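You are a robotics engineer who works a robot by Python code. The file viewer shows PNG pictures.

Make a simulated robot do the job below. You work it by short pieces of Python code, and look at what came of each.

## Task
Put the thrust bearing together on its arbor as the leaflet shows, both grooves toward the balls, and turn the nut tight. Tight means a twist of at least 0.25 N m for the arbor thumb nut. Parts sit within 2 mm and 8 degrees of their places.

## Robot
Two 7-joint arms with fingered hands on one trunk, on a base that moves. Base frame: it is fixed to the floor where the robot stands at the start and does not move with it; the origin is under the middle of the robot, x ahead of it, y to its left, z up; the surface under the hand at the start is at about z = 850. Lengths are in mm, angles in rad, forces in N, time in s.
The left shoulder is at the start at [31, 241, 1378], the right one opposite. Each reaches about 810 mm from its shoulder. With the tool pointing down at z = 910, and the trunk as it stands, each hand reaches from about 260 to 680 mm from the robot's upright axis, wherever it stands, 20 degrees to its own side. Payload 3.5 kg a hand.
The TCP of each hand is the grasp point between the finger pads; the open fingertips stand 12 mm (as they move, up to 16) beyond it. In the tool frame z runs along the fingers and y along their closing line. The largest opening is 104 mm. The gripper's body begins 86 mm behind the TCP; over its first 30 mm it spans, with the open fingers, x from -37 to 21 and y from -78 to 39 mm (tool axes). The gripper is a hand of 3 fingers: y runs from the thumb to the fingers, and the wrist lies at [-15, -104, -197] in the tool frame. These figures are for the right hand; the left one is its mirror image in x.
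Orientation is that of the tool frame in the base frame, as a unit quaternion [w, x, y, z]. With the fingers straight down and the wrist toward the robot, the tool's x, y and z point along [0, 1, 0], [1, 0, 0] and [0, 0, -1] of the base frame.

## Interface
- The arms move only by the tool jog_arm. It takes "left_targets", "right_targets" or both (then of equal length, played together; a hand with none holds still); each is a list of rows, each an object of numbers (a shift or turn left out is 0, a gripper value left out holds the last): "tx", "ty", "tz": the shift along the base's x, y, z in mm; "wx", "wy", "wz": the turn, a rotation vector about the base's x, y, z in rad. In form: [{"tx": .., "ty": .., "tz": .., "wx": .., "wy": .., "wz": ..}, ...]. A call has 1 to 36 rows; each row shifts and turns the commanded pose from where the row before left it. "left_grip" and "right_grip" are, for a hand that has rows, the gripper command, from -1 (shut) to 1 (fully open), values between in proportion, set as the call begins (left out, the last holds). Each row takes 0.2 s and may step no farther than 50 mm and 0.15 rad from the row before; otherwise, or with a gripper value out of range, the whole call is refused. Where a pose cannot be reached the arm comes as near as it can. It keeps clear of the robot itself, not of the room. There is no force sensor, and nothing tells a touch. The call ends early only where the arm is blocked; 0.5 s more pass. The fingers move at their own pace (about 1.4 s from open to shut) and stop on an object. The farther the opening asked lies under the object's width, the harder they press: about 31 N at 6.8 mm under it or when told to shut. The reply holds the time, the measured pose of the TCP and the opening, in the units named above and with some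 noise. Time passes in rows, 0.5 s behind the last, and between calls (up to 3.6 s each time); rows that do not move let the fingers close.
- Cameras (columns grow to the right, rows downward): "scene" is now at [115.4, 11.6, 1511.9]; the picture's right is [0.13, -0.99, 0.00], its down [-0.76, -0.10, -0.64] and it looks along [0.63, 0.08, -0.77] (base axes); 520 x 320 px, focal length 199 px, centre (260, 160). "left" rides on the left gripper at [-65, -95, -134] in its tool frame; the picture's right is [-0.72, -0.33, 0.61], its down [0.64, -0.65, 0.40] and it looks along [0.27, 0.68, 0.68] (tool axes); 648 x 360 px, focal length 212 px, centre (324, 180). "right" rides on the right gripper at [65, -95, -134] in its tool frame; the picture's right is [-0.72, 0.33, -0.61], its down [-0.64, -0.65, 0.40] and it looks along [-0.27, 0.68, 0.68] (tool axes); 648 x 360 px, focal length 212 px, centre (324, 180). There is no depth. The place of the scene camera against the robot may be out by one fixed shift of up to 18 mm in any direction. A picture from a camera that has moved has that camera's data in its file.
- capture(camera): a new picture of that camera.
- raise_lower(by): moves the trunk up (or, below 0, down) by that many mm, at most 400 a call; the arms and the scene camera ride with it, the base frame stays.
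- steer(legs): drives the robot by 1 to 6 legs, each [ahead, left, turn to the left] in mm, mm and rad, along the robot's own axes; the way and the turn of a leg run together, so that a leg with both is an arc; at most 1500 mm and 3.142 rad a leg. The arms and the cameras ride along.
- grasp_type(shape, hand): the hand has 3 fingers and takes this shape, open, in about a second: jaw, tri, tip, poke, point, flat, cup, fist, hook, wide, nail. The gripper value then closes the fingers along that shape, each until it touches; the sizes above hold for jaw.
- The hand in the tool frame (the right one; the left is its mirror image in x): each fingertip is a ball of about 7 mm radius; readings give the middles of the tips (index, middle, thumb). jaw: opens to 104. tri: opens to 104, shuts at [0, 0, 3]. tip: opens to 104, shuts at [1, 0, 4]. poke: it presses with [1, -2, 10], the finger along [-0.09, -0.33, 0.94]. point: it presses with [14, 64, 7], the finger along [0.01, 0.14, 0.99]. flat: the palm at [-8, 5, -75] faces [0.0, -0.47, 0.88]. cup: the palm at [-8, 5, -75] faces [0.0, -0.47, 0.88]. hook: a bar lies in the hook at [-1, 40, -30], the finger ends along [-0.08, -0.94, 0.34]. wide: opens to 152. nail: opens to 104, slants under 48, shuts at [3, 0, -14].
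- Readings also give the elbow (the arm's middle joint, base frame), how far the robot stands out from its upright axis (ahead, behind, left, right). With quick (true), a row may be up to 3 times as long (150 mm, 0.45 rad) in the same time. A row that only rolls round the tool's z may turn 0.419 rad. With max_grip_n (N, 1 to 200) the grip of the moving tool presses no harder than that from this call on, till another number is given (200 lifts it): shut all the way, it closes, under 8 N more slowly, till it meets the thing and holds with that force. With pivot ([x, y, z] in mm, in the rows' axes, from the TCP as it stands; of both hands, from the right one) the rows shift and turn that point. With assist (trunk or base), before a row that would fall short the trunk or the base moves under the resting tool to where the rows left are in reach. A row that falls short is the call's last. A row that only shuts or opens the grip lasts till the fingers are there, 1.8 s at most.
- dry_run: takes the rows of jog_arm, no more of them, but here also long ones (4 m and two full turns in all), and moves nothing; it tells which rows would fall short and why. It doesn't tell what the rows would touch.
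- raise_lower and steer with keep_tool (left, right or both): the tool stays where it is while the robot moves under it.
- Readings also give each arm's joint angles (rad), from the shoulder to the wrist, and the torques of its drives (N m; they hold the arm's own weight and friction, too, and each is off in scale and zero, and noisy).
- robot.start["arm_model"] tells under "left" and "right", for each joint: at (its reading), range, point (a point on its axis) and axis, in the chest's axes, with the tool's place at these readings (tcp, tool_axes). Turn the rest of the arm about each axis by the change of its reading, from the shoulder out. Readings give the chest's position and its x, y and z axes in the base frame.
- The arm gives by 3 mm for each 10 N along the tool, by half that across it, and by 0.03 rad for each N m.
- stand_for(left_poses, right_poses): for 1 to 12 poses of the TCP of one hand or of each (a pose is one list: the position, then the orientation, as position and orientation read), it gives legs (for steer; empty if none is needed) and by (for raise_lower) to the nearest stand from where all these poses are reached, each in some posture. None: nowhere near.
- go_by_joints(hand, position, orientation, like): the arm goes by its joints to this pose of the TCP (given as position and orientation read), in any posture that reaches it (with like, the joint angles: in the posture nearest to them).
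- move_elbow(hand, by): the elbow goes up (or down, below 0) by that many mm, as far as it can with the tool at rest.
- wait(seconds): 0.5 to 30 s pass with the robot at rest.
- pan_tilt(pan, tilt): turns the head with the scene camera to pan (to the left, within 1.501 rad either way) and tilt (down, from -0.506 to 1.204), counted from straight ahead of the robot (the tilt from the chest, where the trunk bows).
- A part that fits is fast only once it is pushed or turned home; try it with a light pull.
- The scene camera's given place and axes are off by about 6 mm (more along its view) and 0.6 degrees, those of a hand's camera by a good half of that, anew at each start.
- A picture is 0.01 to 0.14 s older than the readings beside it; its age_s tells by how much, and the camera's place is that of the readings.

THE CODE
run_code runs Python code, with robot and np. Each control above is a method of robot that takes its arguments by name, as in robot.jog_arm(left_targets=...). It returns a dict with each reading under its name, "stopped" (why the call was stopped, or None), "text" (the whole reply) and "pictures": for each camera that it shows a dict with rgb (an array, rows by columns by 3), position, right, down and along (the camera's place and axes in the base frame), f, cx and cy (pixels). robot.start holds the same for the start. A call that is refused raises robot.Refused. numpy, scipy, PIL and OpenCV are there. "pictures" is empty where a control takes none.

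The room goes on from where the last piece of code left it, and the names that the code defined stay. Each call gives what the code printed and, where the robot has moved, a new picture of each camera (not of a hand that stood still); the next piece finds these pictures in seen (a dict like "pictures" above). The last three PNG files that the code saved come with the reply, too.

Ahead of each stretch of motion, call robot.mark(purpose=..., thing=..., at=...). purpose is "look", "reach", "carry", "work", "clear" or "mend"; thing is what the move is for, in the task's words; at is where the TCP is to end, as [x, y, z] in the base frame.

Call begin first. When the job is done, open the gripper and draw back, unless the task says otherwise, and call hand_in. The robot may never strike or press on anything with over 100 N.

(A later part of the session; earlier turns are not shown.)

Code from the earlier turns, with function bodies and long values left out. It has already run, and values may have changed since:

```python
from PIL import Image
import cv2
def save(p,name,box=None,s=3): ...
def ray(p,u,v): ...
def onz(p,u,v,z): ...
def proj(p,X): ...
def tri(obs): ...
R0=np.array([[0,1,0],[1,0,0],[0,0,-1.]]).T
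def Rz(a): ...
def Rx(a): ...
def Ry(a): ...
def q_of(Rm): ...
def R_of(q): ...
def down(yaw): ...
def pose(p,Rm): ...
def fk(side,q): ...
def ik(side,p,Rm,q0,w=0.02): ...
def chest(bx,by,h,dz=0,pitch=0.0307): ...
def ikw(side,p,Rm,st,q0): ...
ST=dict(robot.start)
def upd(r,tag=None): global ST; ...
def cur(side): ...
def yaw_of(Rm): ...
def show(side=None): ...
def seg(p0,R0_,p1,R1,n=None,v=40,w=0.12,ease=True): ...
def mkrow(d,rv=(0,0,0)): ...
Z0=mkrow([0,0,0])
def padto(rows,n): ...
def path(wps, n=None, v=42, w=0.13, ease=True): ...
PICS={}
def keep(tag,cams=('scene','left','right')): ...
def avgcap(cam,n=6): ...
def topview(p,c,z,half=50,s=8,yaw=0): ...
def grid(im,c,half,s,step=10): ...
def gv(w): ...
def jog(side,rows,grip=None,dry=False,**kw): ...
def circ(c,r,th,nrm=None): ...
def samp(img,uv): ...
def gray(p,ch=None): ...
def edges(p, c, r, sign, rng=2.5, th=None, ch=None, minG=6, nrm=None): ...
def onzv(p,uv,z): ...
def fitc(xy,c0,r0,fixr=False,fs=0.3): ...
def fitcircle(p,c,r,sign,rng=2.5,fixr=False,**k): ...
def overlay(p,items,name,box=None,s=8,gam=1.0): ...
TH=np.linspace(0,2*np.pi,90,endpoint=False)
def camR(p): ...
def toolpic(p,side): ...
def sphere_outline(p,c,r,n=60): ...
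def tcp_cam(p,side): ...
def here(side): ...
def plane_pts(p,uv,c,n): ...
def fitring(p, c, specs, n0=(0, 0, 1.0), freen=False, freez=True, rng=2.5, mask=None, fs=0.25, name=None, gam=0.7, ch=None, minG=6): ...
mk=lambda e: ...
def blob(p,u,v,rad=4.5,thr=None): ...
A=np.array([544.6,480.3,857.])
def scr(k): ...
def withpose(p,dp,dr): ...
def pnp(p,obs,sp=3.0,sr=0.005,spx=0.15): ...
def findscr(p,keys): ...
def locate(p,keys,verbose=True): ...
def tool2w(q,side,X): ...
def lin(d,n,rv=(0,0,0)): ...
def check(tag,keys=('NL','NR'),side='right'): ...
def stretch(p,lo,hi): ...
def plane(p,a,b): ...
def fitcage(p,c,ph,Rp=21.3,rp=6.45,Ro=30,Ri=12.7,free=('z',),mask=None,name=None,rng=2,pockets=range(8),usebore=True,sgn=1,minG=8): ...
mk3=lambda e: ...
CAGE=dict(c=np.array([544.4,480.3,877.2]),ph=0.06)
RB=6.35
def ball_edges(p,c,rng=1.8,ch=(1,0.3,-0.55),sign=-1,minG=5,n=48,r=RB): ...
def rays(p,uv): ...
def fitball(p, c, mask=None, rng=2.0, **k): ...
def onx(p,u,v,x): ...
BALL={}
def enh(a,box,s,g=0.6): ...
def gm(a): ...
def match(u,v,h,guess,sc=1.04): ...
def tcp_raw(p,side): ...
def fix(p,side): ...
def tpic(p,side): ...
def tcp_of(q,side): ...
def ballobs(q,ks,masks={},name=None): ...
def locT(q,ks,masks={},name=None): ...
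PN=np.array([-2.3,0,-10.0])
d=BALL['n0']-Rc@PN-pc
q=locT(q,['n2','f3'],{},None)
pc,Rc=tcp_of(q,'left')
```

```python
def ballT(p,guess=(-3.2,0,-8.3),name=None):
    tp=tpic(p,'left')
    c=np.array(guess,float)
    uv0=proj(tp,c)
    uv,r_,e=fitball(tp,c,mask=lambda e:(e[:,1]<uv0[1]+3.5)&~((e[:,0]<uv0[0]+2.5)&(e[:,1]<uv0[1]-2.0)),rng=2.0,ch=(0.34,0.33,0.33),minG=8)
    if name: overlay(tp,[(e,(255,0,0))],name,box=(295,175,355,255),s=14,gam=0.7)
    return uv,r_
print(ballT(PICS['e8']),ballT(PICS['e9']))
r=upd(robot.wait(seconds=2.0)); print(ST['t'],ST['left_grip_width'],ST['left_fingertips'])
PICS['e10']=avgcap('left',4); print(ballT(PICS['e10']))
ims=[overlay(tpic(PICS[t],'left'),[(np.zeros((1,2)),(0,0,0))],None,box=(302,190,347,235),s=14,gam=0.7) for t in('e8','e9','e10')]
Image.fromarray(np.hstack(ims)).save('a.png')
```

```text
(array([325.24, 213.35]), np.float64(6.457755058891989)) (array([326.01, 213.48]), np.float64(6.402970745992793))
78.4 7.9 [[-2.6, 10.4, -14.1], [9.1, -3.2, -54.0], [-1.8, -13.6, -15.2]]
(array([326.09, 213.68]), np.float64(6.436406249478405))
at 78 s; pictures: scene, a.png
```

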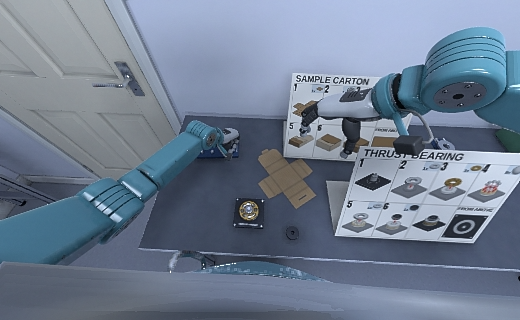

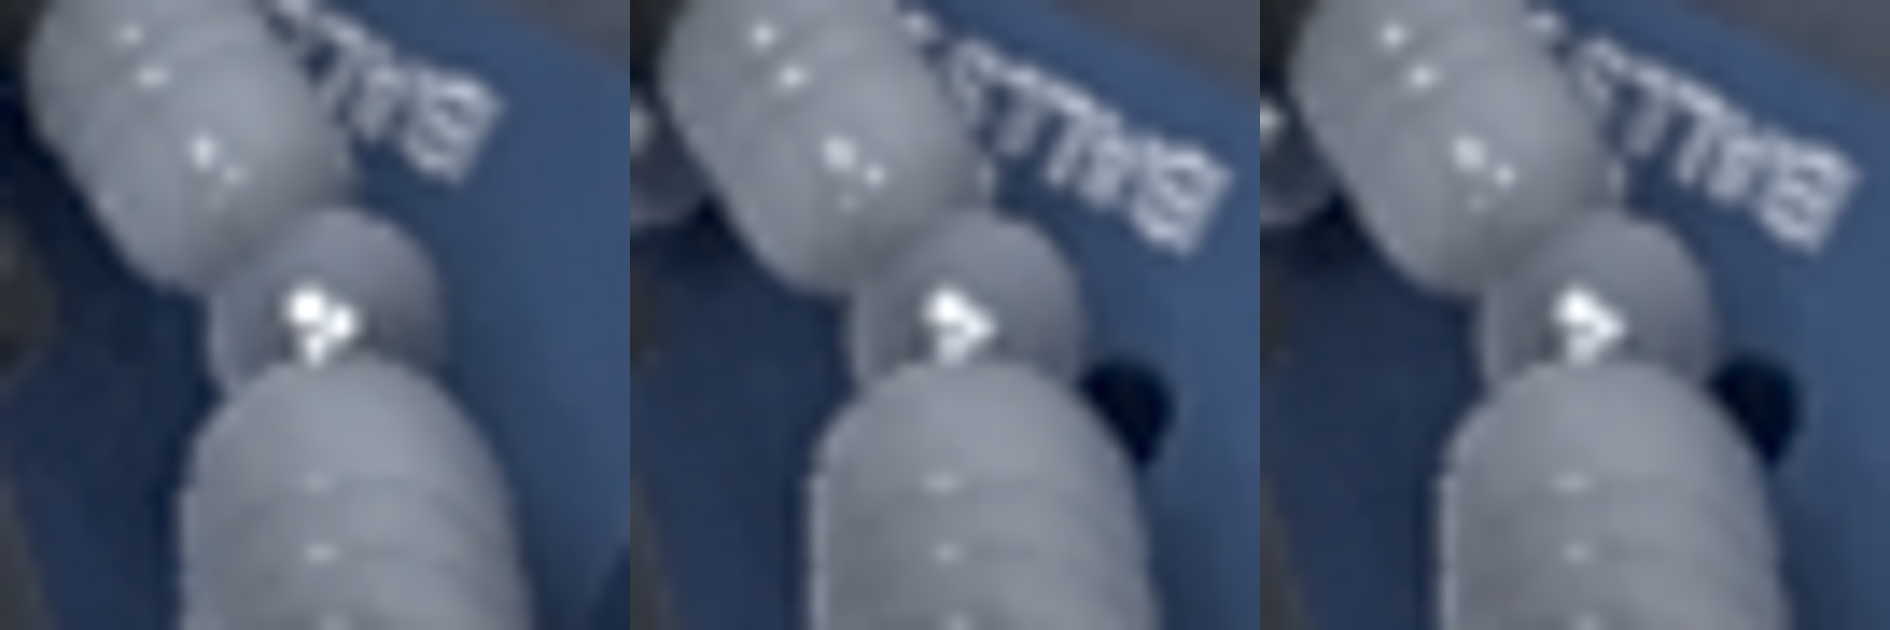

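```python
def pocket(k,z=None):
    a=CAGE['ph']+k*np.pi/4; return np.array([CAGE['c'][0]+21.25*np.cos(a),CAGE['c'][1]+21.25*np.sin(a),CAGE['c'][2] if z is None else z])
PYAW={0:-1.4,4:-1.4,1:-0.72,5:-0.72,2:0.0,6:0.0,3:0.65,7:0.65}
def ball_in_tool(p,ref=(-2.8,0.2,-8.0)):
    uv,r_=ballT(p); o,d=ray(tpic(p,'left'),*uv); ref=np.array(ref,float); return o+d*((ref-o)@d),uv,r_
BT,uv,r_=ball_in_tool(PICS['e10']); print(BT)
def carry_rows(k,BT,zb=899):
    pl,Rl=cur('left'); Rt=down(PYAW[k]); tg=pocket(k,zb)-Rt@BT
    y0=yaw_of(Rl); y1=PYAW[k]
    return path([(pl,Rl),([pl[0]-3,pl[1]-1,888],down(y0)),(np.r_[(pl[:2]+tg[:2])/2,918],down((y0+y1)/2)),(np.r_[tg[:2]+0.04*(pl[:2]-tg[:2]),tg[2]+16],down(y1)),(tg,Rt)],v=36,w=0.12)
K=5
rows=carry_rows(K,BT); print(len(rows))
robot.mark(purpose="carry",thing="ball 1 into a pocket of the cage",at=(pocket(K,883)-down(PYAW[K])@BT).tolist())
t=jog('left',rows,dry=True)
if 'every row' in t:
    r=jog('left',rows); show('left'); print(ST['left_fingertips'])
    PICS['f1']=avgcap('left',4); q=fix(PICS['f1'],'left')
    overlay(q,[(proj(q,circ(pocket(k),6.5,TH[::2])),(255,0,0)) for k in range(8)]+[(proj(q,np.array([scr(k) for k in('NL','FL','FR','NR')])),(255,0,0))],'a.png',box=(240,140,420,320),s=6,gam=0.7)
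```

```text
[-3.43  0.13 -7.65]
11
every row is in reach
left [530.5 467.2 892.7] yaw -0.720 z [-0.002, 0.004, -1.0] w 6.9 q [0.051, 0.351, -0.888, 1.95, 0.021, -1.073, 0.358] el [314.8, 785.1, 1084.7]
t 80.9 base [228.8, 466.5, -0.098] chest [239.6, 467.4, 1378.0]
[[-2.8, 10.2, -13.3], [7.8, -3.2, -53.1], [-1.8, -13.6, -15.2]]
at 81 s; pictures: scene, left, a.png
```

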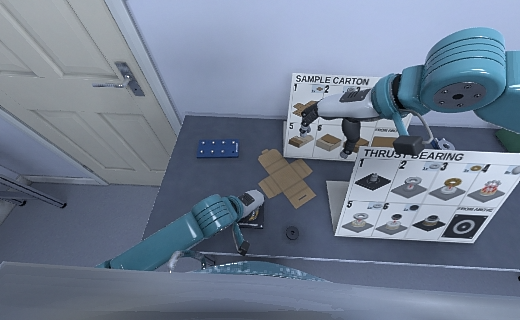

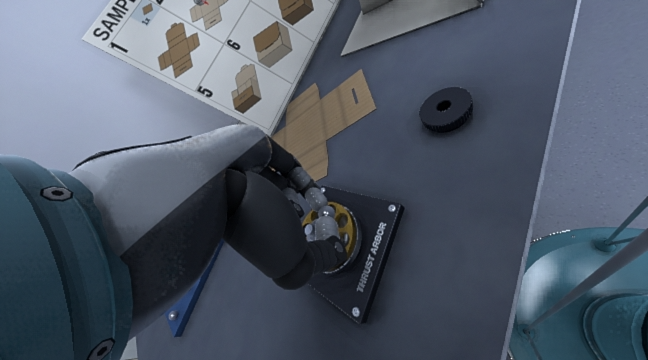

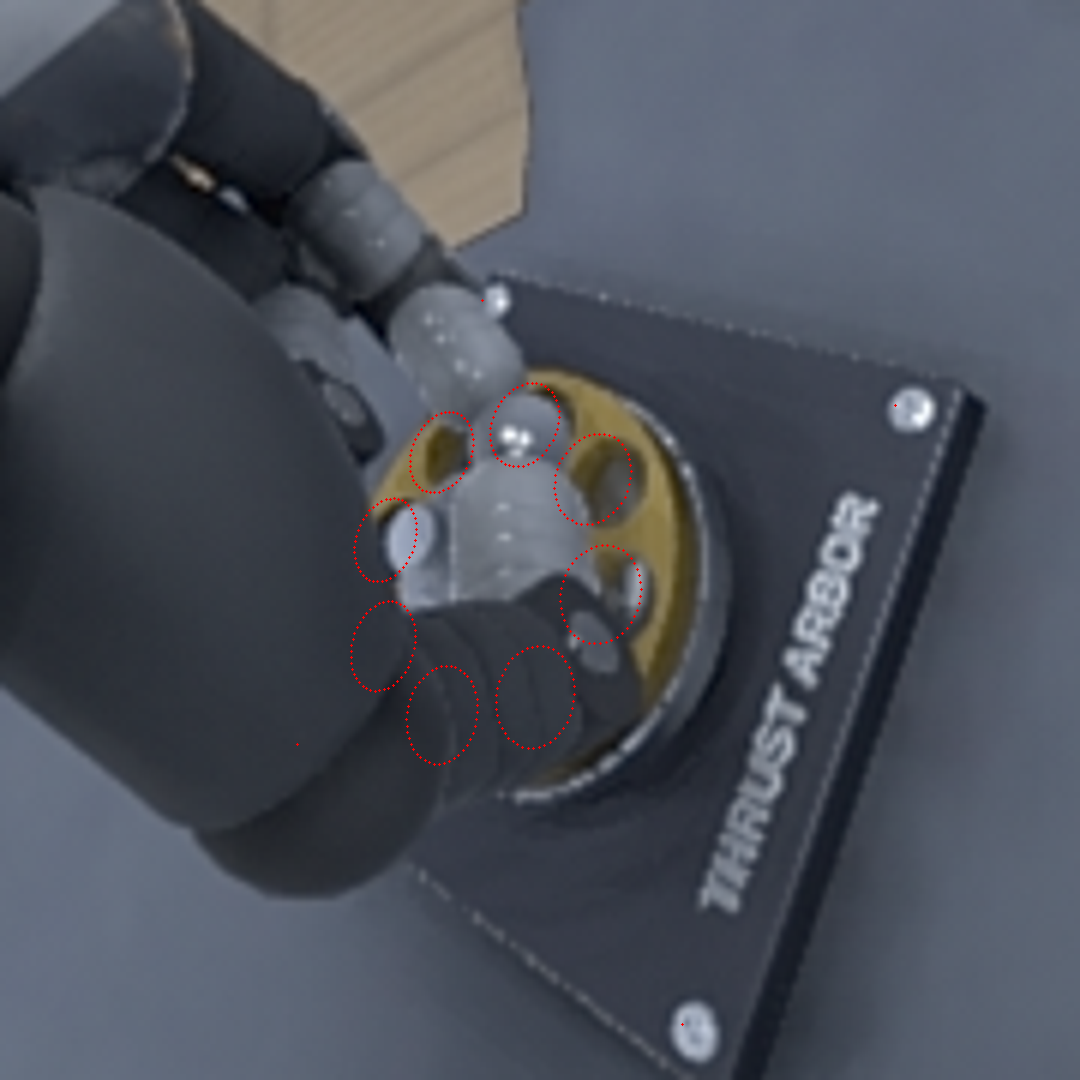

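```python
def locA(p,keys,name=None,side='left'):
    q=locate(fix(p,side),keys)
    if name: overlay(q,[(proj(q,circ(pocket(k),6.6,TH[::2])),(255,0,0)) for k in range(8)]+[(proj(q,circ(CAGE['c'],30,TH)),(0,255,0)),(proj(q,circ([A[0],A[1],896.3],4.3,TH[::3])),(0,255,0)),(proj(q,np.array([scr(k) for k in('NL','FL','FR','NR')])),(255,0,0))],name,box=(265,160,405,320),s=7,gam=0.7)
    return q
q=locA(PICS['f1'],['NL','NR'],'a.png')
BT,uv,r_=ball_in_tool(PICS['f1'],BT); print(BT,uv,r_)
pc,Rc=tcp_of(q,'left'); bw=pc+Rc@BT; print('ball',bw,'pocket',pocket(K),'tcp',pc)
```

```text
pnp dp [ 1.94 -0.06  0.28] dr [-0.003, -0.0007, 0.006] res [ 0.05  0.01 -0.06 -0.02]
[-3.53 -0.2  -7.34] [326.58 214.05] 6.455008748253282
ball [528.37 465.33 899.11] pocket [530.3 464.4 877.2] tcp [530.84 467.88 891.77]
at 81 s; pictures: a.png
```

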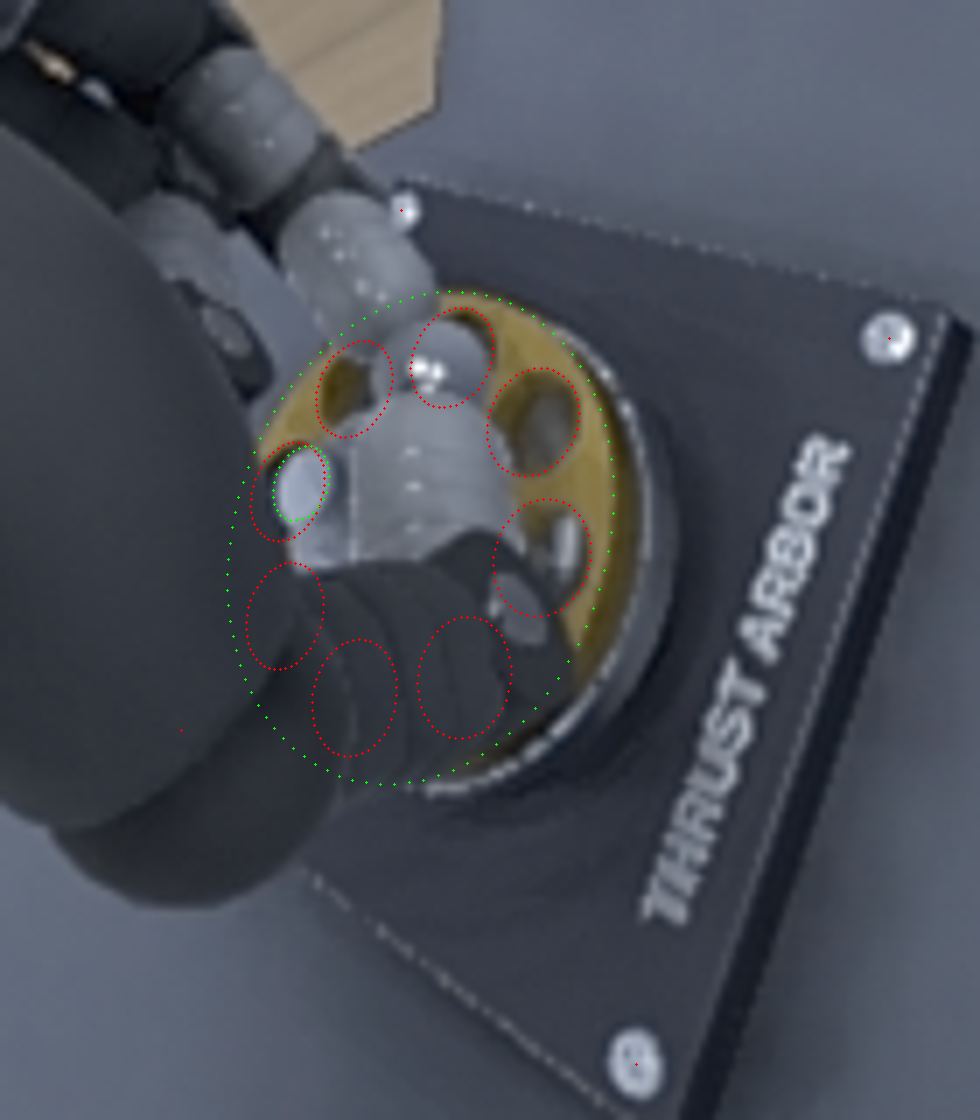

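```python
d=pocket(K,882.0)-bw
r=jog('left',path([(np.zeros(3),R0),(d*[1,1,0.5],R0),(d,R0)],n=3)); show('left'); print(ST['left_joint torques'])
PICS['f2']=avgcap('left',3); q=locA(PICS['f2'],['NL','NR'],'a.png')
BT,uv,r_=ball_in_tool(PICS['f2'],BT); pc,Rc=tcp_of(q,'left'); bw=pc+Rc@BT; print(BT,uv,'ball',bw,'pocket',pocket(K))
```

```text
left [533.3 466.3 875.6] yaw -0.720 z [-0.001, 0.002, -1.0] w 6.9 q [0.052, 0.34, -0.89, 1.881, 0.016, -1.014, 0.356] el [311.9, 782.7, 1087.2]
t 81.8 base [228.8, 466.5, -0.098] chest [239.6, 467.5, 1378.0]
[4.35, -1.43, 1.26, 5.8, -0.23, 0.74, 0.09]
pnp dp [ 2.14 -0.16 -0.83] dr [-0.0034, -0.0004, 0.006] res [ 0.05  0.01 -0.05 -0.01]
[-3.6  -0.28 -7.25] [326.75 214.11] ball [530.88 464.05 881.8 ] pocket [530.3 464.4 877.2]
at 82 s; pictures: scene, left, a.png
```

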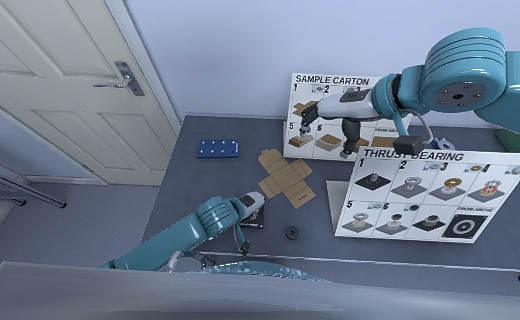

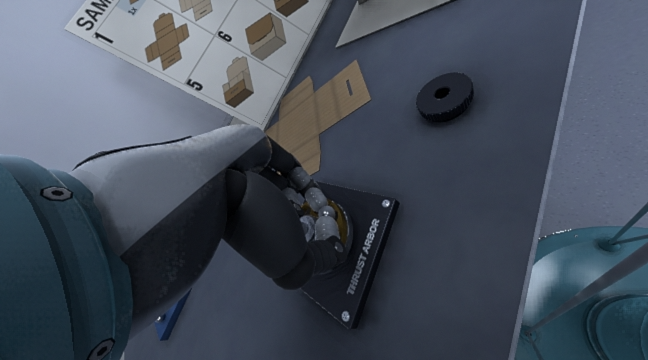

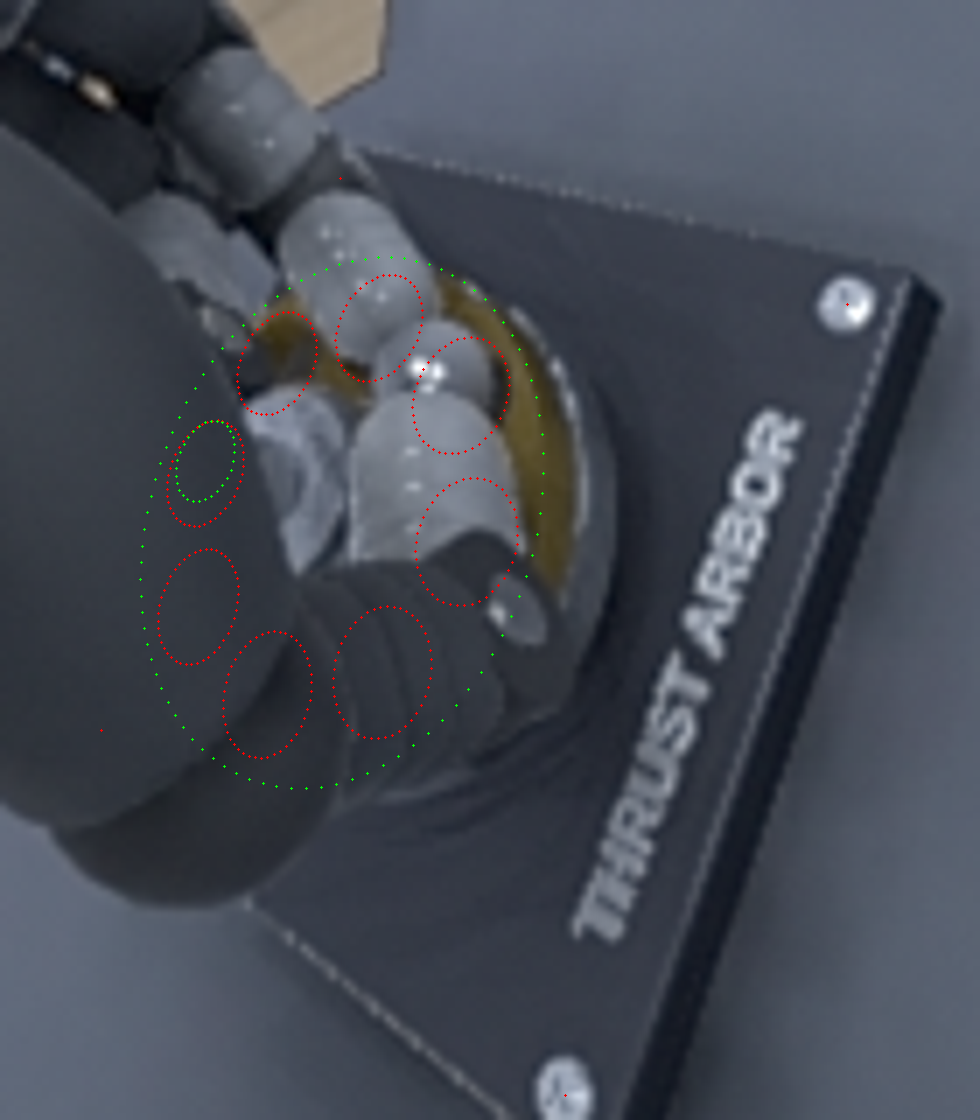

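```python
robot.mark(purpose="clear",thing="ball 1",at=[540,470,910])
r=jog('left',[Z0,Z0,Z0,mkrow([0,0,7]),mkrow([0,0,14]),mkrow([1,0,14])],grip=gv(23)); show('left'); print(ST['left_fingertips'])
PICS['f3']=avgcap('left',3); q=locA(PICS['f3'],['NL','NR'],'a.png')
save(avgcap('right',4),'b.png',(145,145,225,215),12)
```

```text
left [533.2 466.1 909.2] yaw -0.720 z [-0.001, 0.002, -1.0] w 22.4 q [0.066, 0.349, -0.878, 1.998, 0.04, -1.134, 0.347] el [317.6, 781.2, 1084.2]
t 84.4 base [228.8, 466.5, -0.098] chest [239.6, 467.4, 1378.0]
[[-1.8, 18.4, -13.1], [8.3, -4.7, -47.4], [-2.2, -19.4, -15.3]]
pnp dp [ 0.56 -0.56 -0.01] dr [-0.0025, -0.0001, 0.005] res [ 0.04  0.01 -0.05 -0.02]
at 84 s; pictures: scene, left, a.png, b.png
```

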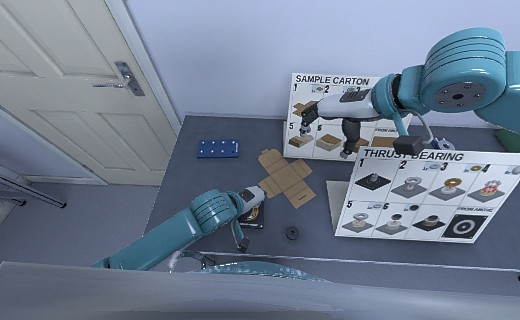

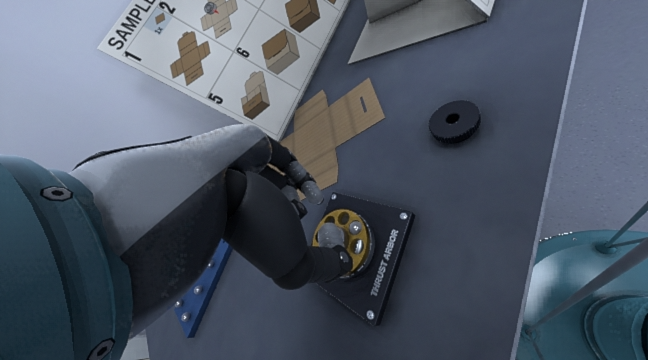

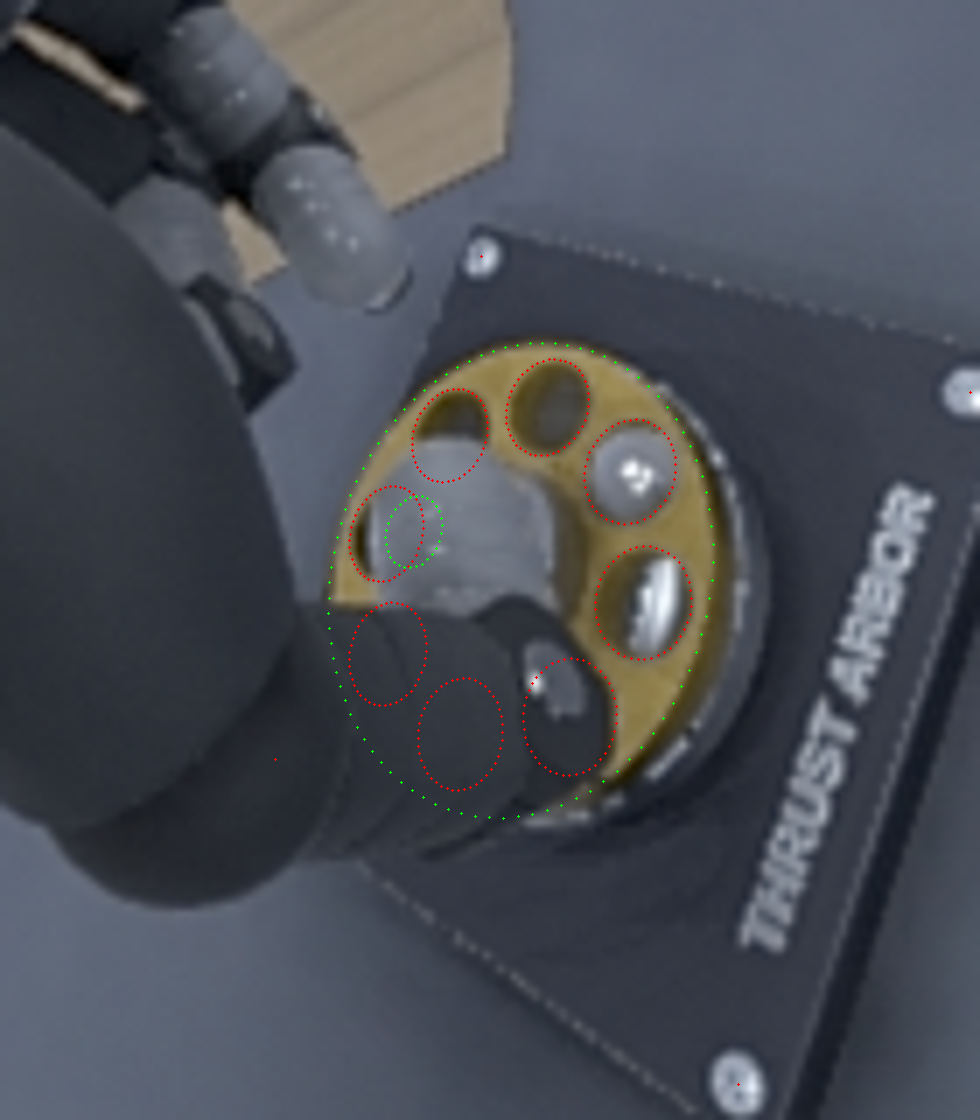

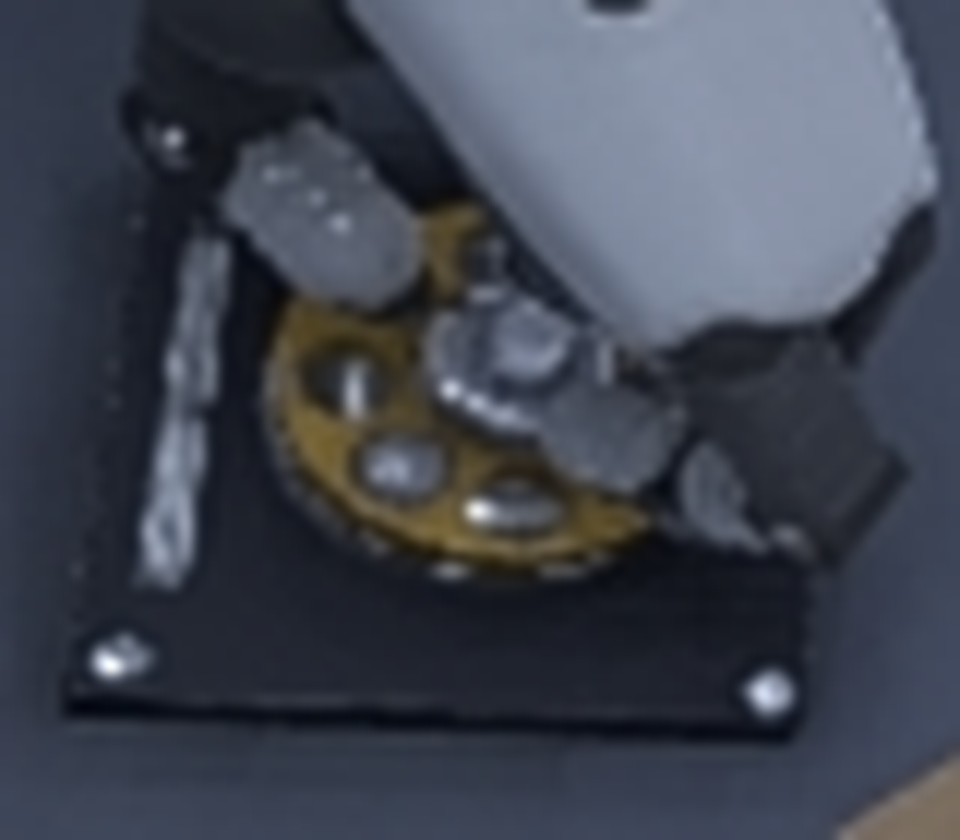

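```python
from matplotlib.path import Path as MPath
```

```text
Traceback (most recent call last):
  File "code65", line 2, in <module>
    from matplotlib.path import Path as MPath
ModuleNotFoundError: No module named 'matplotlib'
at 84 s; pictures: none, as the robot has not moved
```

```python
HANDL=np.array([(0,150),(75,160),(225,122),(262,123),(285,148),(315,178),(326,192),(330,206),(335,213),(335,222),(343,238),(349,254),(346,265),(316,279),(300,290),(280,290),(226,243),(200,280),(130,340),(110,360),(0,360)],np.float32)
def outside(uv,m=0,poly=None):
    poly=HANDL if poly is None else poly
    return np.array([cv2.pointPolygonTest(poly,(float(u),float(v)),True)<-m and 3<u<645 and 3<v<357 for u,v in np.atleast_2d(uv)])
LEFT_ON=['n1','n2','n3','f0','f1','f2','f3']; FILLED=[5]
def locT2(p,tgt,name=None):
    q=fix(p,'left'); uv0=proj(q,BALL[tgt])
    ks=[tgt]+[k for k in LEFT_ON if k!=tgt and outside(proj(q,BALL[k]),9)[0] and proj(q,BALL[k])[1]<348]
    return locT(q,ks,{tgt:lambda e:e[:,1]<min(uv0[1]+4.5,222.5)},name)
def reach_ball(b,yaw):
    Rt=down(yaw); tg=BALL[b]-Rt@PN+[0.5,-1.0,19]
    robot.mark(purpose="reach",thing="ball on the tray",at=(tg-[0,0,19]).tolist())
    pl,Rl=cur('left'); y0=yaw_of(Rl)
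    wp=[(pl,Rl)]
    if pl[2]<900: wp.append(([pl[0]+2,pl[1]+1,903],Rl))
    wp+=[(np.r_[(pl[:2]+tg[:2])/2,915],down((y0+yaw)/2)),(np.r_[tg[:2]+0.04*(pl[:2]-tg[:2]),tg[2]+14],Rt),(tg,Rt)]
    rows=path(wp,v=40,w=0.13)
    t=jog('left',rows+lin([0,0,-22],2),dry=True)
    assert 'every row' in t
    jog('left',rows); show('left')
    p=PICS['h_'+b]=avgcap('left',3); q=locT2(p,b,'a.png')
    pc,Rc=tcp_of(q,'left'); print(pc,'ball in tool',Rc.T@(BALL[b]-pc)); return pc,Rc
def down_to_ball(b,pc,Rc,name='b.png'):
    d=BALL[b]-Rc@PN-pc-[0,0,0.3]
    jog('left',path([(np.zeros(3),R0),(d*[1,1,0.5],R0),(d,R0)],n=3)); show('left'); print(ST['left_fingertips'],ST['left_joint torques'])
    p=PICS['g_'+b]=avgcap('left',3); q=locT2(p,b)
    pc,Rc=tcp_of(q,'left'); bt=Rc.T@(BALL[b]-pc); print(pc,'ball in tool',bt,proj(q,BALL[b]))
    overlay(q,[(sphere_outline(q,BALL[b],RB),(255,0,0))],name,box=(285,165,365,275),s=7,gam=0.7)
    return bt,Rc
pc,Rc=reach_ball('n1',-0.5)
bt,Rc=down_to_ball('n1',pc,Rc)
```

```text
every row is in reach
left [788.4 584.  871.4] yaw -0.499 z [0.007, -0.003, -1.0] w 22.4 q [0.576, 0.319, -0.688, 1.101, 0.569, -0.757, 0.01] el [458.3, 764.7, 1137.3]
t 86.9 base [228.8, 466.5, -0.098] chest [239.6, 467.5, 1377.6]
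pnp dp [-0.31  1.06 -0.52] dr [-0.0014, 0.0002, -0.0006] res [-0.07  0.08  0.04 -0.01  0.03 -0.07]
[787.89 585.74 871.96] ball in tool [-3.91 -0.87 10.05]
left [788.1 582.3 852.5] yaw -0.496 z [0.008, -0.005, -1.0] w 22.8 q [0.578, 0.29, -0.696, 1.014, 0.578, -0.688, -0.023] el [459.9, 755.4, 1135.0]
t 87.8 base [228.8, 466.5, -0.098] chest [239.4, 467.4, 1377.7]
[[-1.6, 17.2, -14.0], [8.3, -4.7, -47.4], [-2.2, -19.4, -15.3]] [9.22, 0.41, 1.92, 3.43, 0.06, 0.35, -0.01]
pnp dp [0.1  0.71 0.33] dr [0.0025, -0.0008, 0.0006] res [-0.05 -0.02  0.06 -0.    0.07  0.02 -0.08  0.  ]
[786.9  584.45 852.94] ball in tool [-2.26 -0.47 -8.98] [324.19 214.68]
at 88 s; pictures: scene, left, a.png, b.png
```

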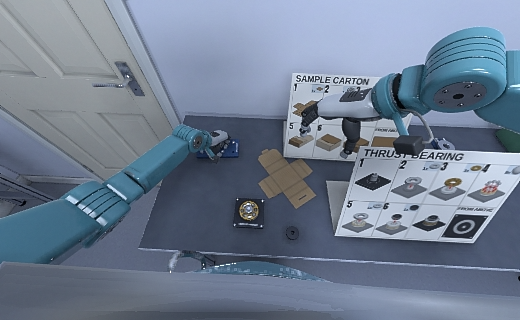

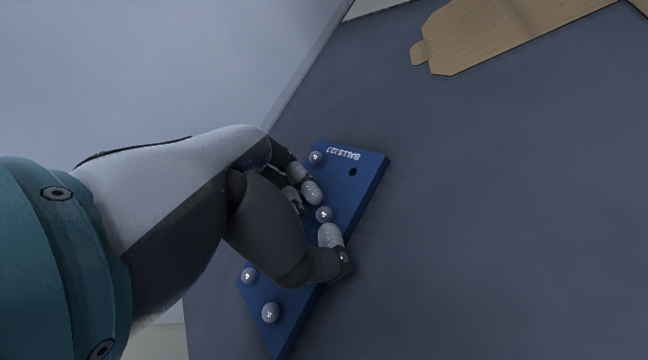

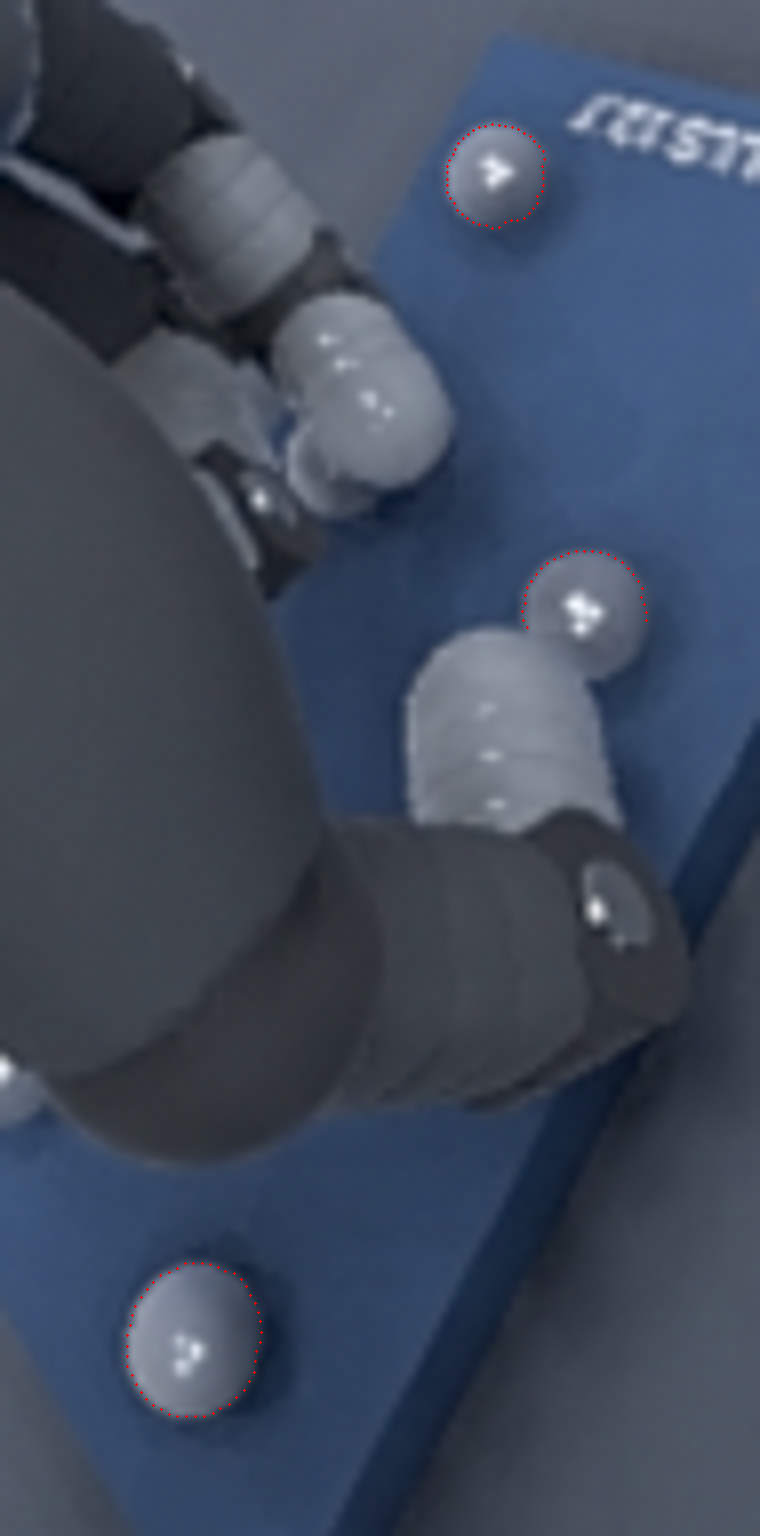

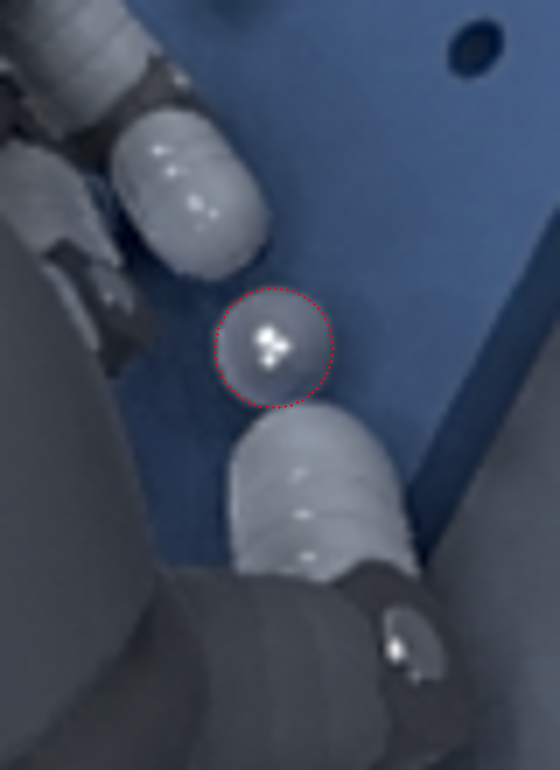

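```python
def pinch(b,bt,Rc,k):
    corr=Rc@np.array([bt[0]-PN[0],0,0]) if abs(bt[0]-PN[0])>0.5 else np.zeros(3)
    jog('left',[mkrow(corr+[0,0,-0.7]),Z0,Z0,Z0],grip=-1,max_grip_n=5)
    p=avgcap('left',2); uv,r_=ballT(p); print('closed',ST['left_grip_width'],ST['left_fingertips'],uv,r_)
    assert np.linalg.norm(uv-[325.3,213.4])<2.0 and 5<ST['left_grip_width']<13
    robot.mark(purpose="carry",thing="ball into a pocket of the cage",at=(pocket(k,883)-down(PYAW[k])@np.array([-3.4,0,-7.6])).tolist())
    jog('left',[mkrow([0,0,z]) for z in(1.5,2,3,6)])
    p=PICS['l_'+b]=avgcap('left',3); BT,uv,r_=ball_in_tool(p); print('lifted',ST['left_grip_width'],ST['left_fingertips'],uv,r_,BT)
    overlay(tpic(p,'left'),[(uv[None],(255,0,0))],'b.png',box=(295,175,355,255),s=8,gam=0.7)
    assert np.linalg.norm(uv-[326.0,213.5])<1.5 and 5<ST['left_grip_width']<13
    LEFT_ON.remove(b); return BT
def vis_screws(p):
    q=fix(p,'left'); ks=[]
    for k in('NL','FL','FR','NR'):
        uv=proj(q,scr(k))
        if outside(uv,7.5)[0] and uv[1]<351:
            # hidden behind the stack?
            o=q['position']; X=scr(k); hid=False
            for z,rr in((864,32),(877,32),(886,14)):
                Y=o+(X-o)*(z-o[2])/(X[2]-o[2]); hid|=np.linalg.norm(Y[:2]-A[:2])<rr+2
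            if not hid: ks.append(k)
    return ks
def carry_ball(k,BT):
    rows=carry_rows(k,BT); t=jog('left',rows,dry=True); assert 'every row' in t
    jog('left',rows); show('left')
    p=PICS['k%d'%k]=avgcap('left',3); ks=vis_screws(p); print(ks); q=locA(p,ks,'a.png')
    BT,uv,r_=ball_in_tool(p,BT); pc,Rc=tcp_of(q,'left'); bw=pc+Rc@BT; print(BT,uv,r_,'ball',bw,'pocket',pocket(k)); return BT,bw
K=1
BT=pinch('n1',bt,Rc,K)
BT,bw=carry_ball(K,BT)
```

```text
closed 9.6 [[-4.1, 10.1, -14.0], [8.7, -3.2, -51.0], [-3.4, -13.6, -15.6]] [323.38 214.34] 6.405501598709183
Traceback (most recent call last):
  File "code67", line 30, in <module>
    BT=pinch('n1',bt,Rc,K)
  File "code67", line 6, in pinch
    assert np.linalg.norm(uv-[325.3,213.4])<2.0 and 5<ST['left_grip_width']<13
           ^^^^^^^^^^^^^^^^^^^^^^^^^^^^^^^^^^^^^^^^^^^^^^^^^^^^^^^^^^^^^^^^^^^
AssertionError
at 89 s; pictures: scene, left
```

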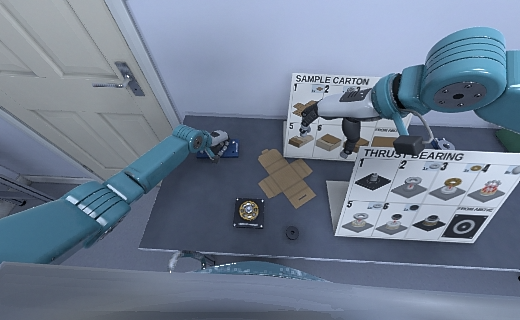

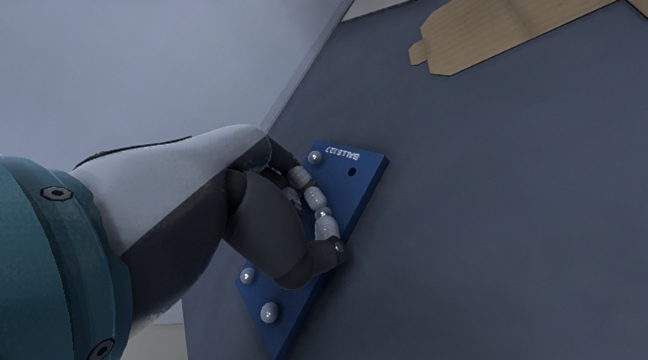

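```python
PICS['c_n1']=avgcap('left',4)
ims=[overlay(tpic(PICS[t],'left'),[(np.zeros((1,2)),(0,0,0))],None,box=(300,185,350,245),s=13,gam=0.7) for t in('e8','c_n1','f2')]
Image.fromarray(np.hstack(ims)).save('a.png')
q=locT(fix(PICS['c_n1'],'left'),['n3','f0']); pc,Rc=tcp_of(q,'left'); print(pc,Rc.T@(BALL['n1']-pc),proj(q,BALL['n1']),ST['left_joint torques'])
```

```text
pnp dp [0.49 0.36 0.37] dr [-0.0009, -0.0011, 0.0014] res [ 0.01  0.   -0.02 -0.  ]
[786.56 584.03 852.58] [-1.75 -0.37 -9.33] [323.38 214.86] [9.74, 0.55, 2.0, 3.79, 0.05, 0.41, 0.06]
at 89 s; pictures: a.png
```

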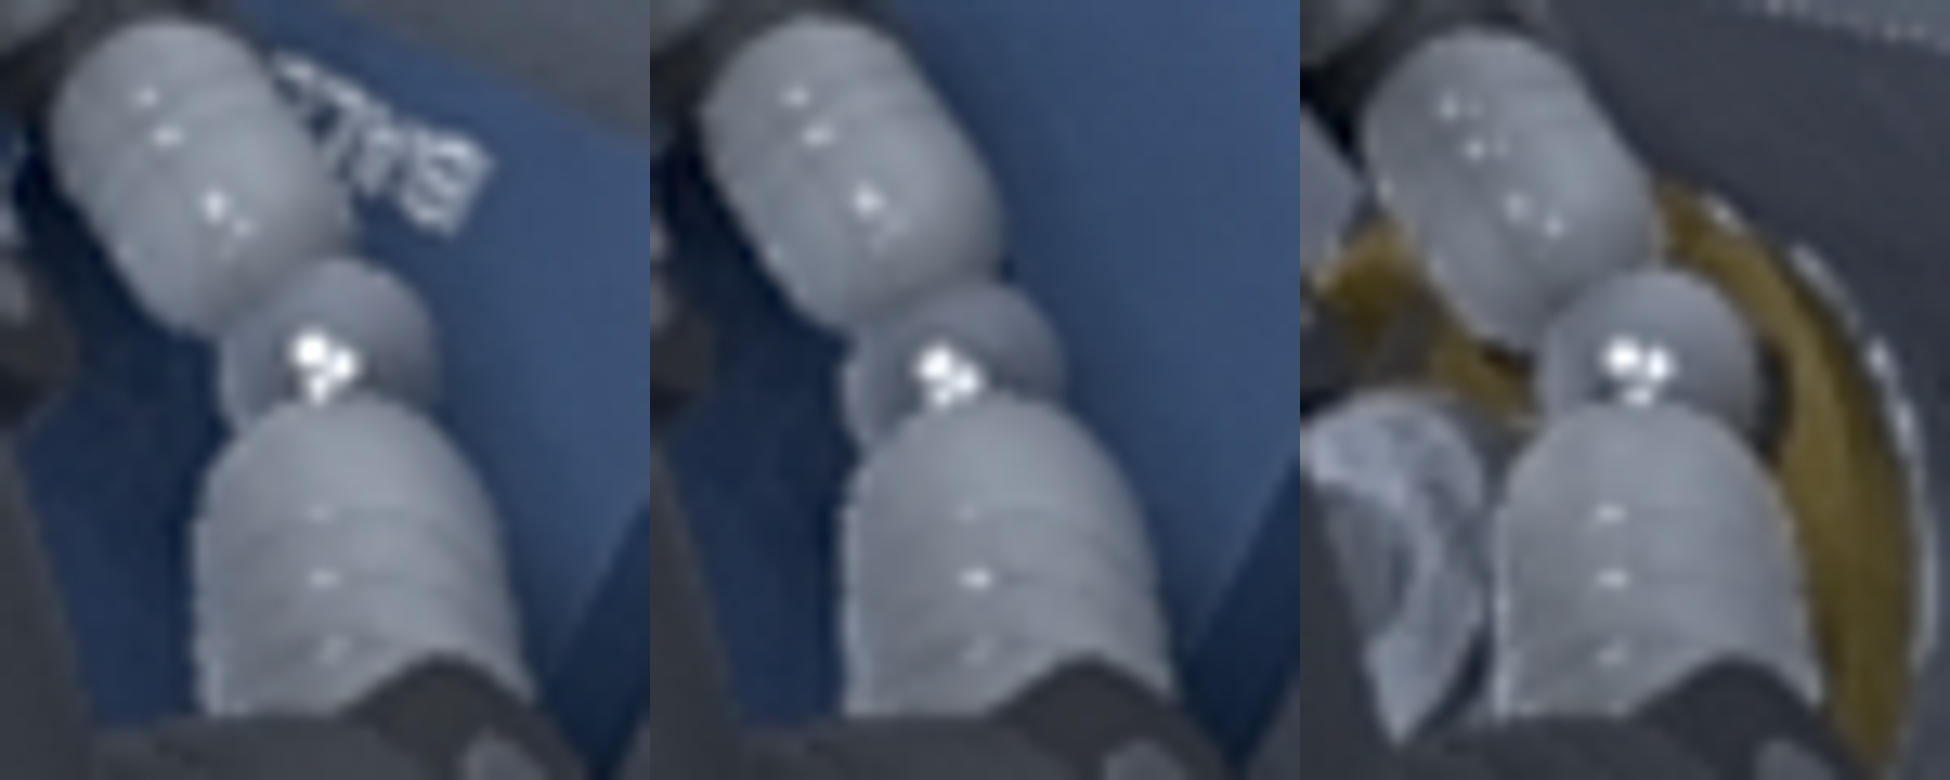

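```python
def lift_ball(b,k,uv0):
    robot.mark(purpose="carry",thing="ball into a pocket of the cage",at=(pocket(k,883)-down(PYAW[k])@np.array([-2.8,0,-8])).tolist())
    jog('left',[mkrow([0,0,z]) for z in(1.5,2,3,6)])
    p=PICS['l_'+b]=avgcap('left',3); BT,uv,r_=ball_in_tool(p,(-2.5,0,-8.3)); print('lifted',ST['left_grip_width'],ST['left_fingertips'],uv,r_,BT)
    overlay(tpic(p,'left'),[(uv[None],(255,0,0))],'b.png',box=(295,175,355,255),s=8,gam=0.7)
    assert np.linalg.norm(uv-uv0-[0.6,0.1])<1.0 and 5<ST['left_grip_width']<13
    LEFT_ON.remove(b); return BT
def ballT(p,guess=(-2.5,0,-8.4),name=None):
    tp=tpic(p,'left'); c=np.array(guess,float)
    for it in range(2):
        uv0=proj(tp,c)
        uv,r_,e=fitball(tp,c,mask=lambda e:(e[:,1]<uv0[1]+3.0)&~((e[:,0]<uv0[0]+2.5)&(e[:,1]<uv0[1]-2.0)),rng=2.2,ch=(0.34,0.33,0.33),minG=8)
        o,d=ray(tp,*uv); c=o+d*np.linalg.norm(c-o)
    return uv,r_
def pinch(b,bt,Rc,k):
    corr=Rc@np.array([bt[0]-PN[0],0,0]) if abs(bt[0]-PN[0])>0.5 else np.zeros(3)
    jog('left',[mkrow(corr+[0,0,-0.7]),Z0,Z0,Z0],grip=-1,max_grip_n=5)
    p=PICS['c_'+b]=avgcap('left',2); uv,r_=ballT(p); print('closed',ST['left_grip_width'],ST['left_fingertips'],uv,r_)
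    assert np.linalg.norm(uv-[324.2,213.9])<2.0 and 5<ST['left_grip_width']<13
    return lift_ball(b,k,uv)
BT=lift_ball('n1',K,ballT(PICS['c_n1'])[0])
BT,bw=carry_ball(K,BT)
```

```text
lifted 8.7 [[-3.2, 10.1, -14.1], [7.9, -2.6, -57.2], [-1.9, -13.0, -14.8]] [324.17 215.16] 6.51298927289233 [-1.79 -0.34 -8.38]
every row is in reach
left [559.4 496.7 891.9] yaw -0.724 z [-0.001, 0.002, -1.0] w 8.6 q [0.091, 0.417, -0.827, 1.93, 0.147, -1.031, 0.298] el [327.2, 804.9, 1094.4]
t 93.1 base [228.8, 466.5, -0.098] chest [239.7, 467.5, 1377.6]
['NL', 'FR', 'NR']
pnp dp [ 1.06  0.2  -0.3 ] dr [-0.0028, -0.0022, 0.0047] res [ 0.05  0.01 -0.01 -0.04 -0.06  0.02]
[-1.83 -2.43 -6.82] [326.38 217.83] 7.5768124895694875 ball [556.58 496.18 897.94] pocket [558.5 496.2 877.2]
at 93 s; pictures: scene, left, b.png, a.png
```

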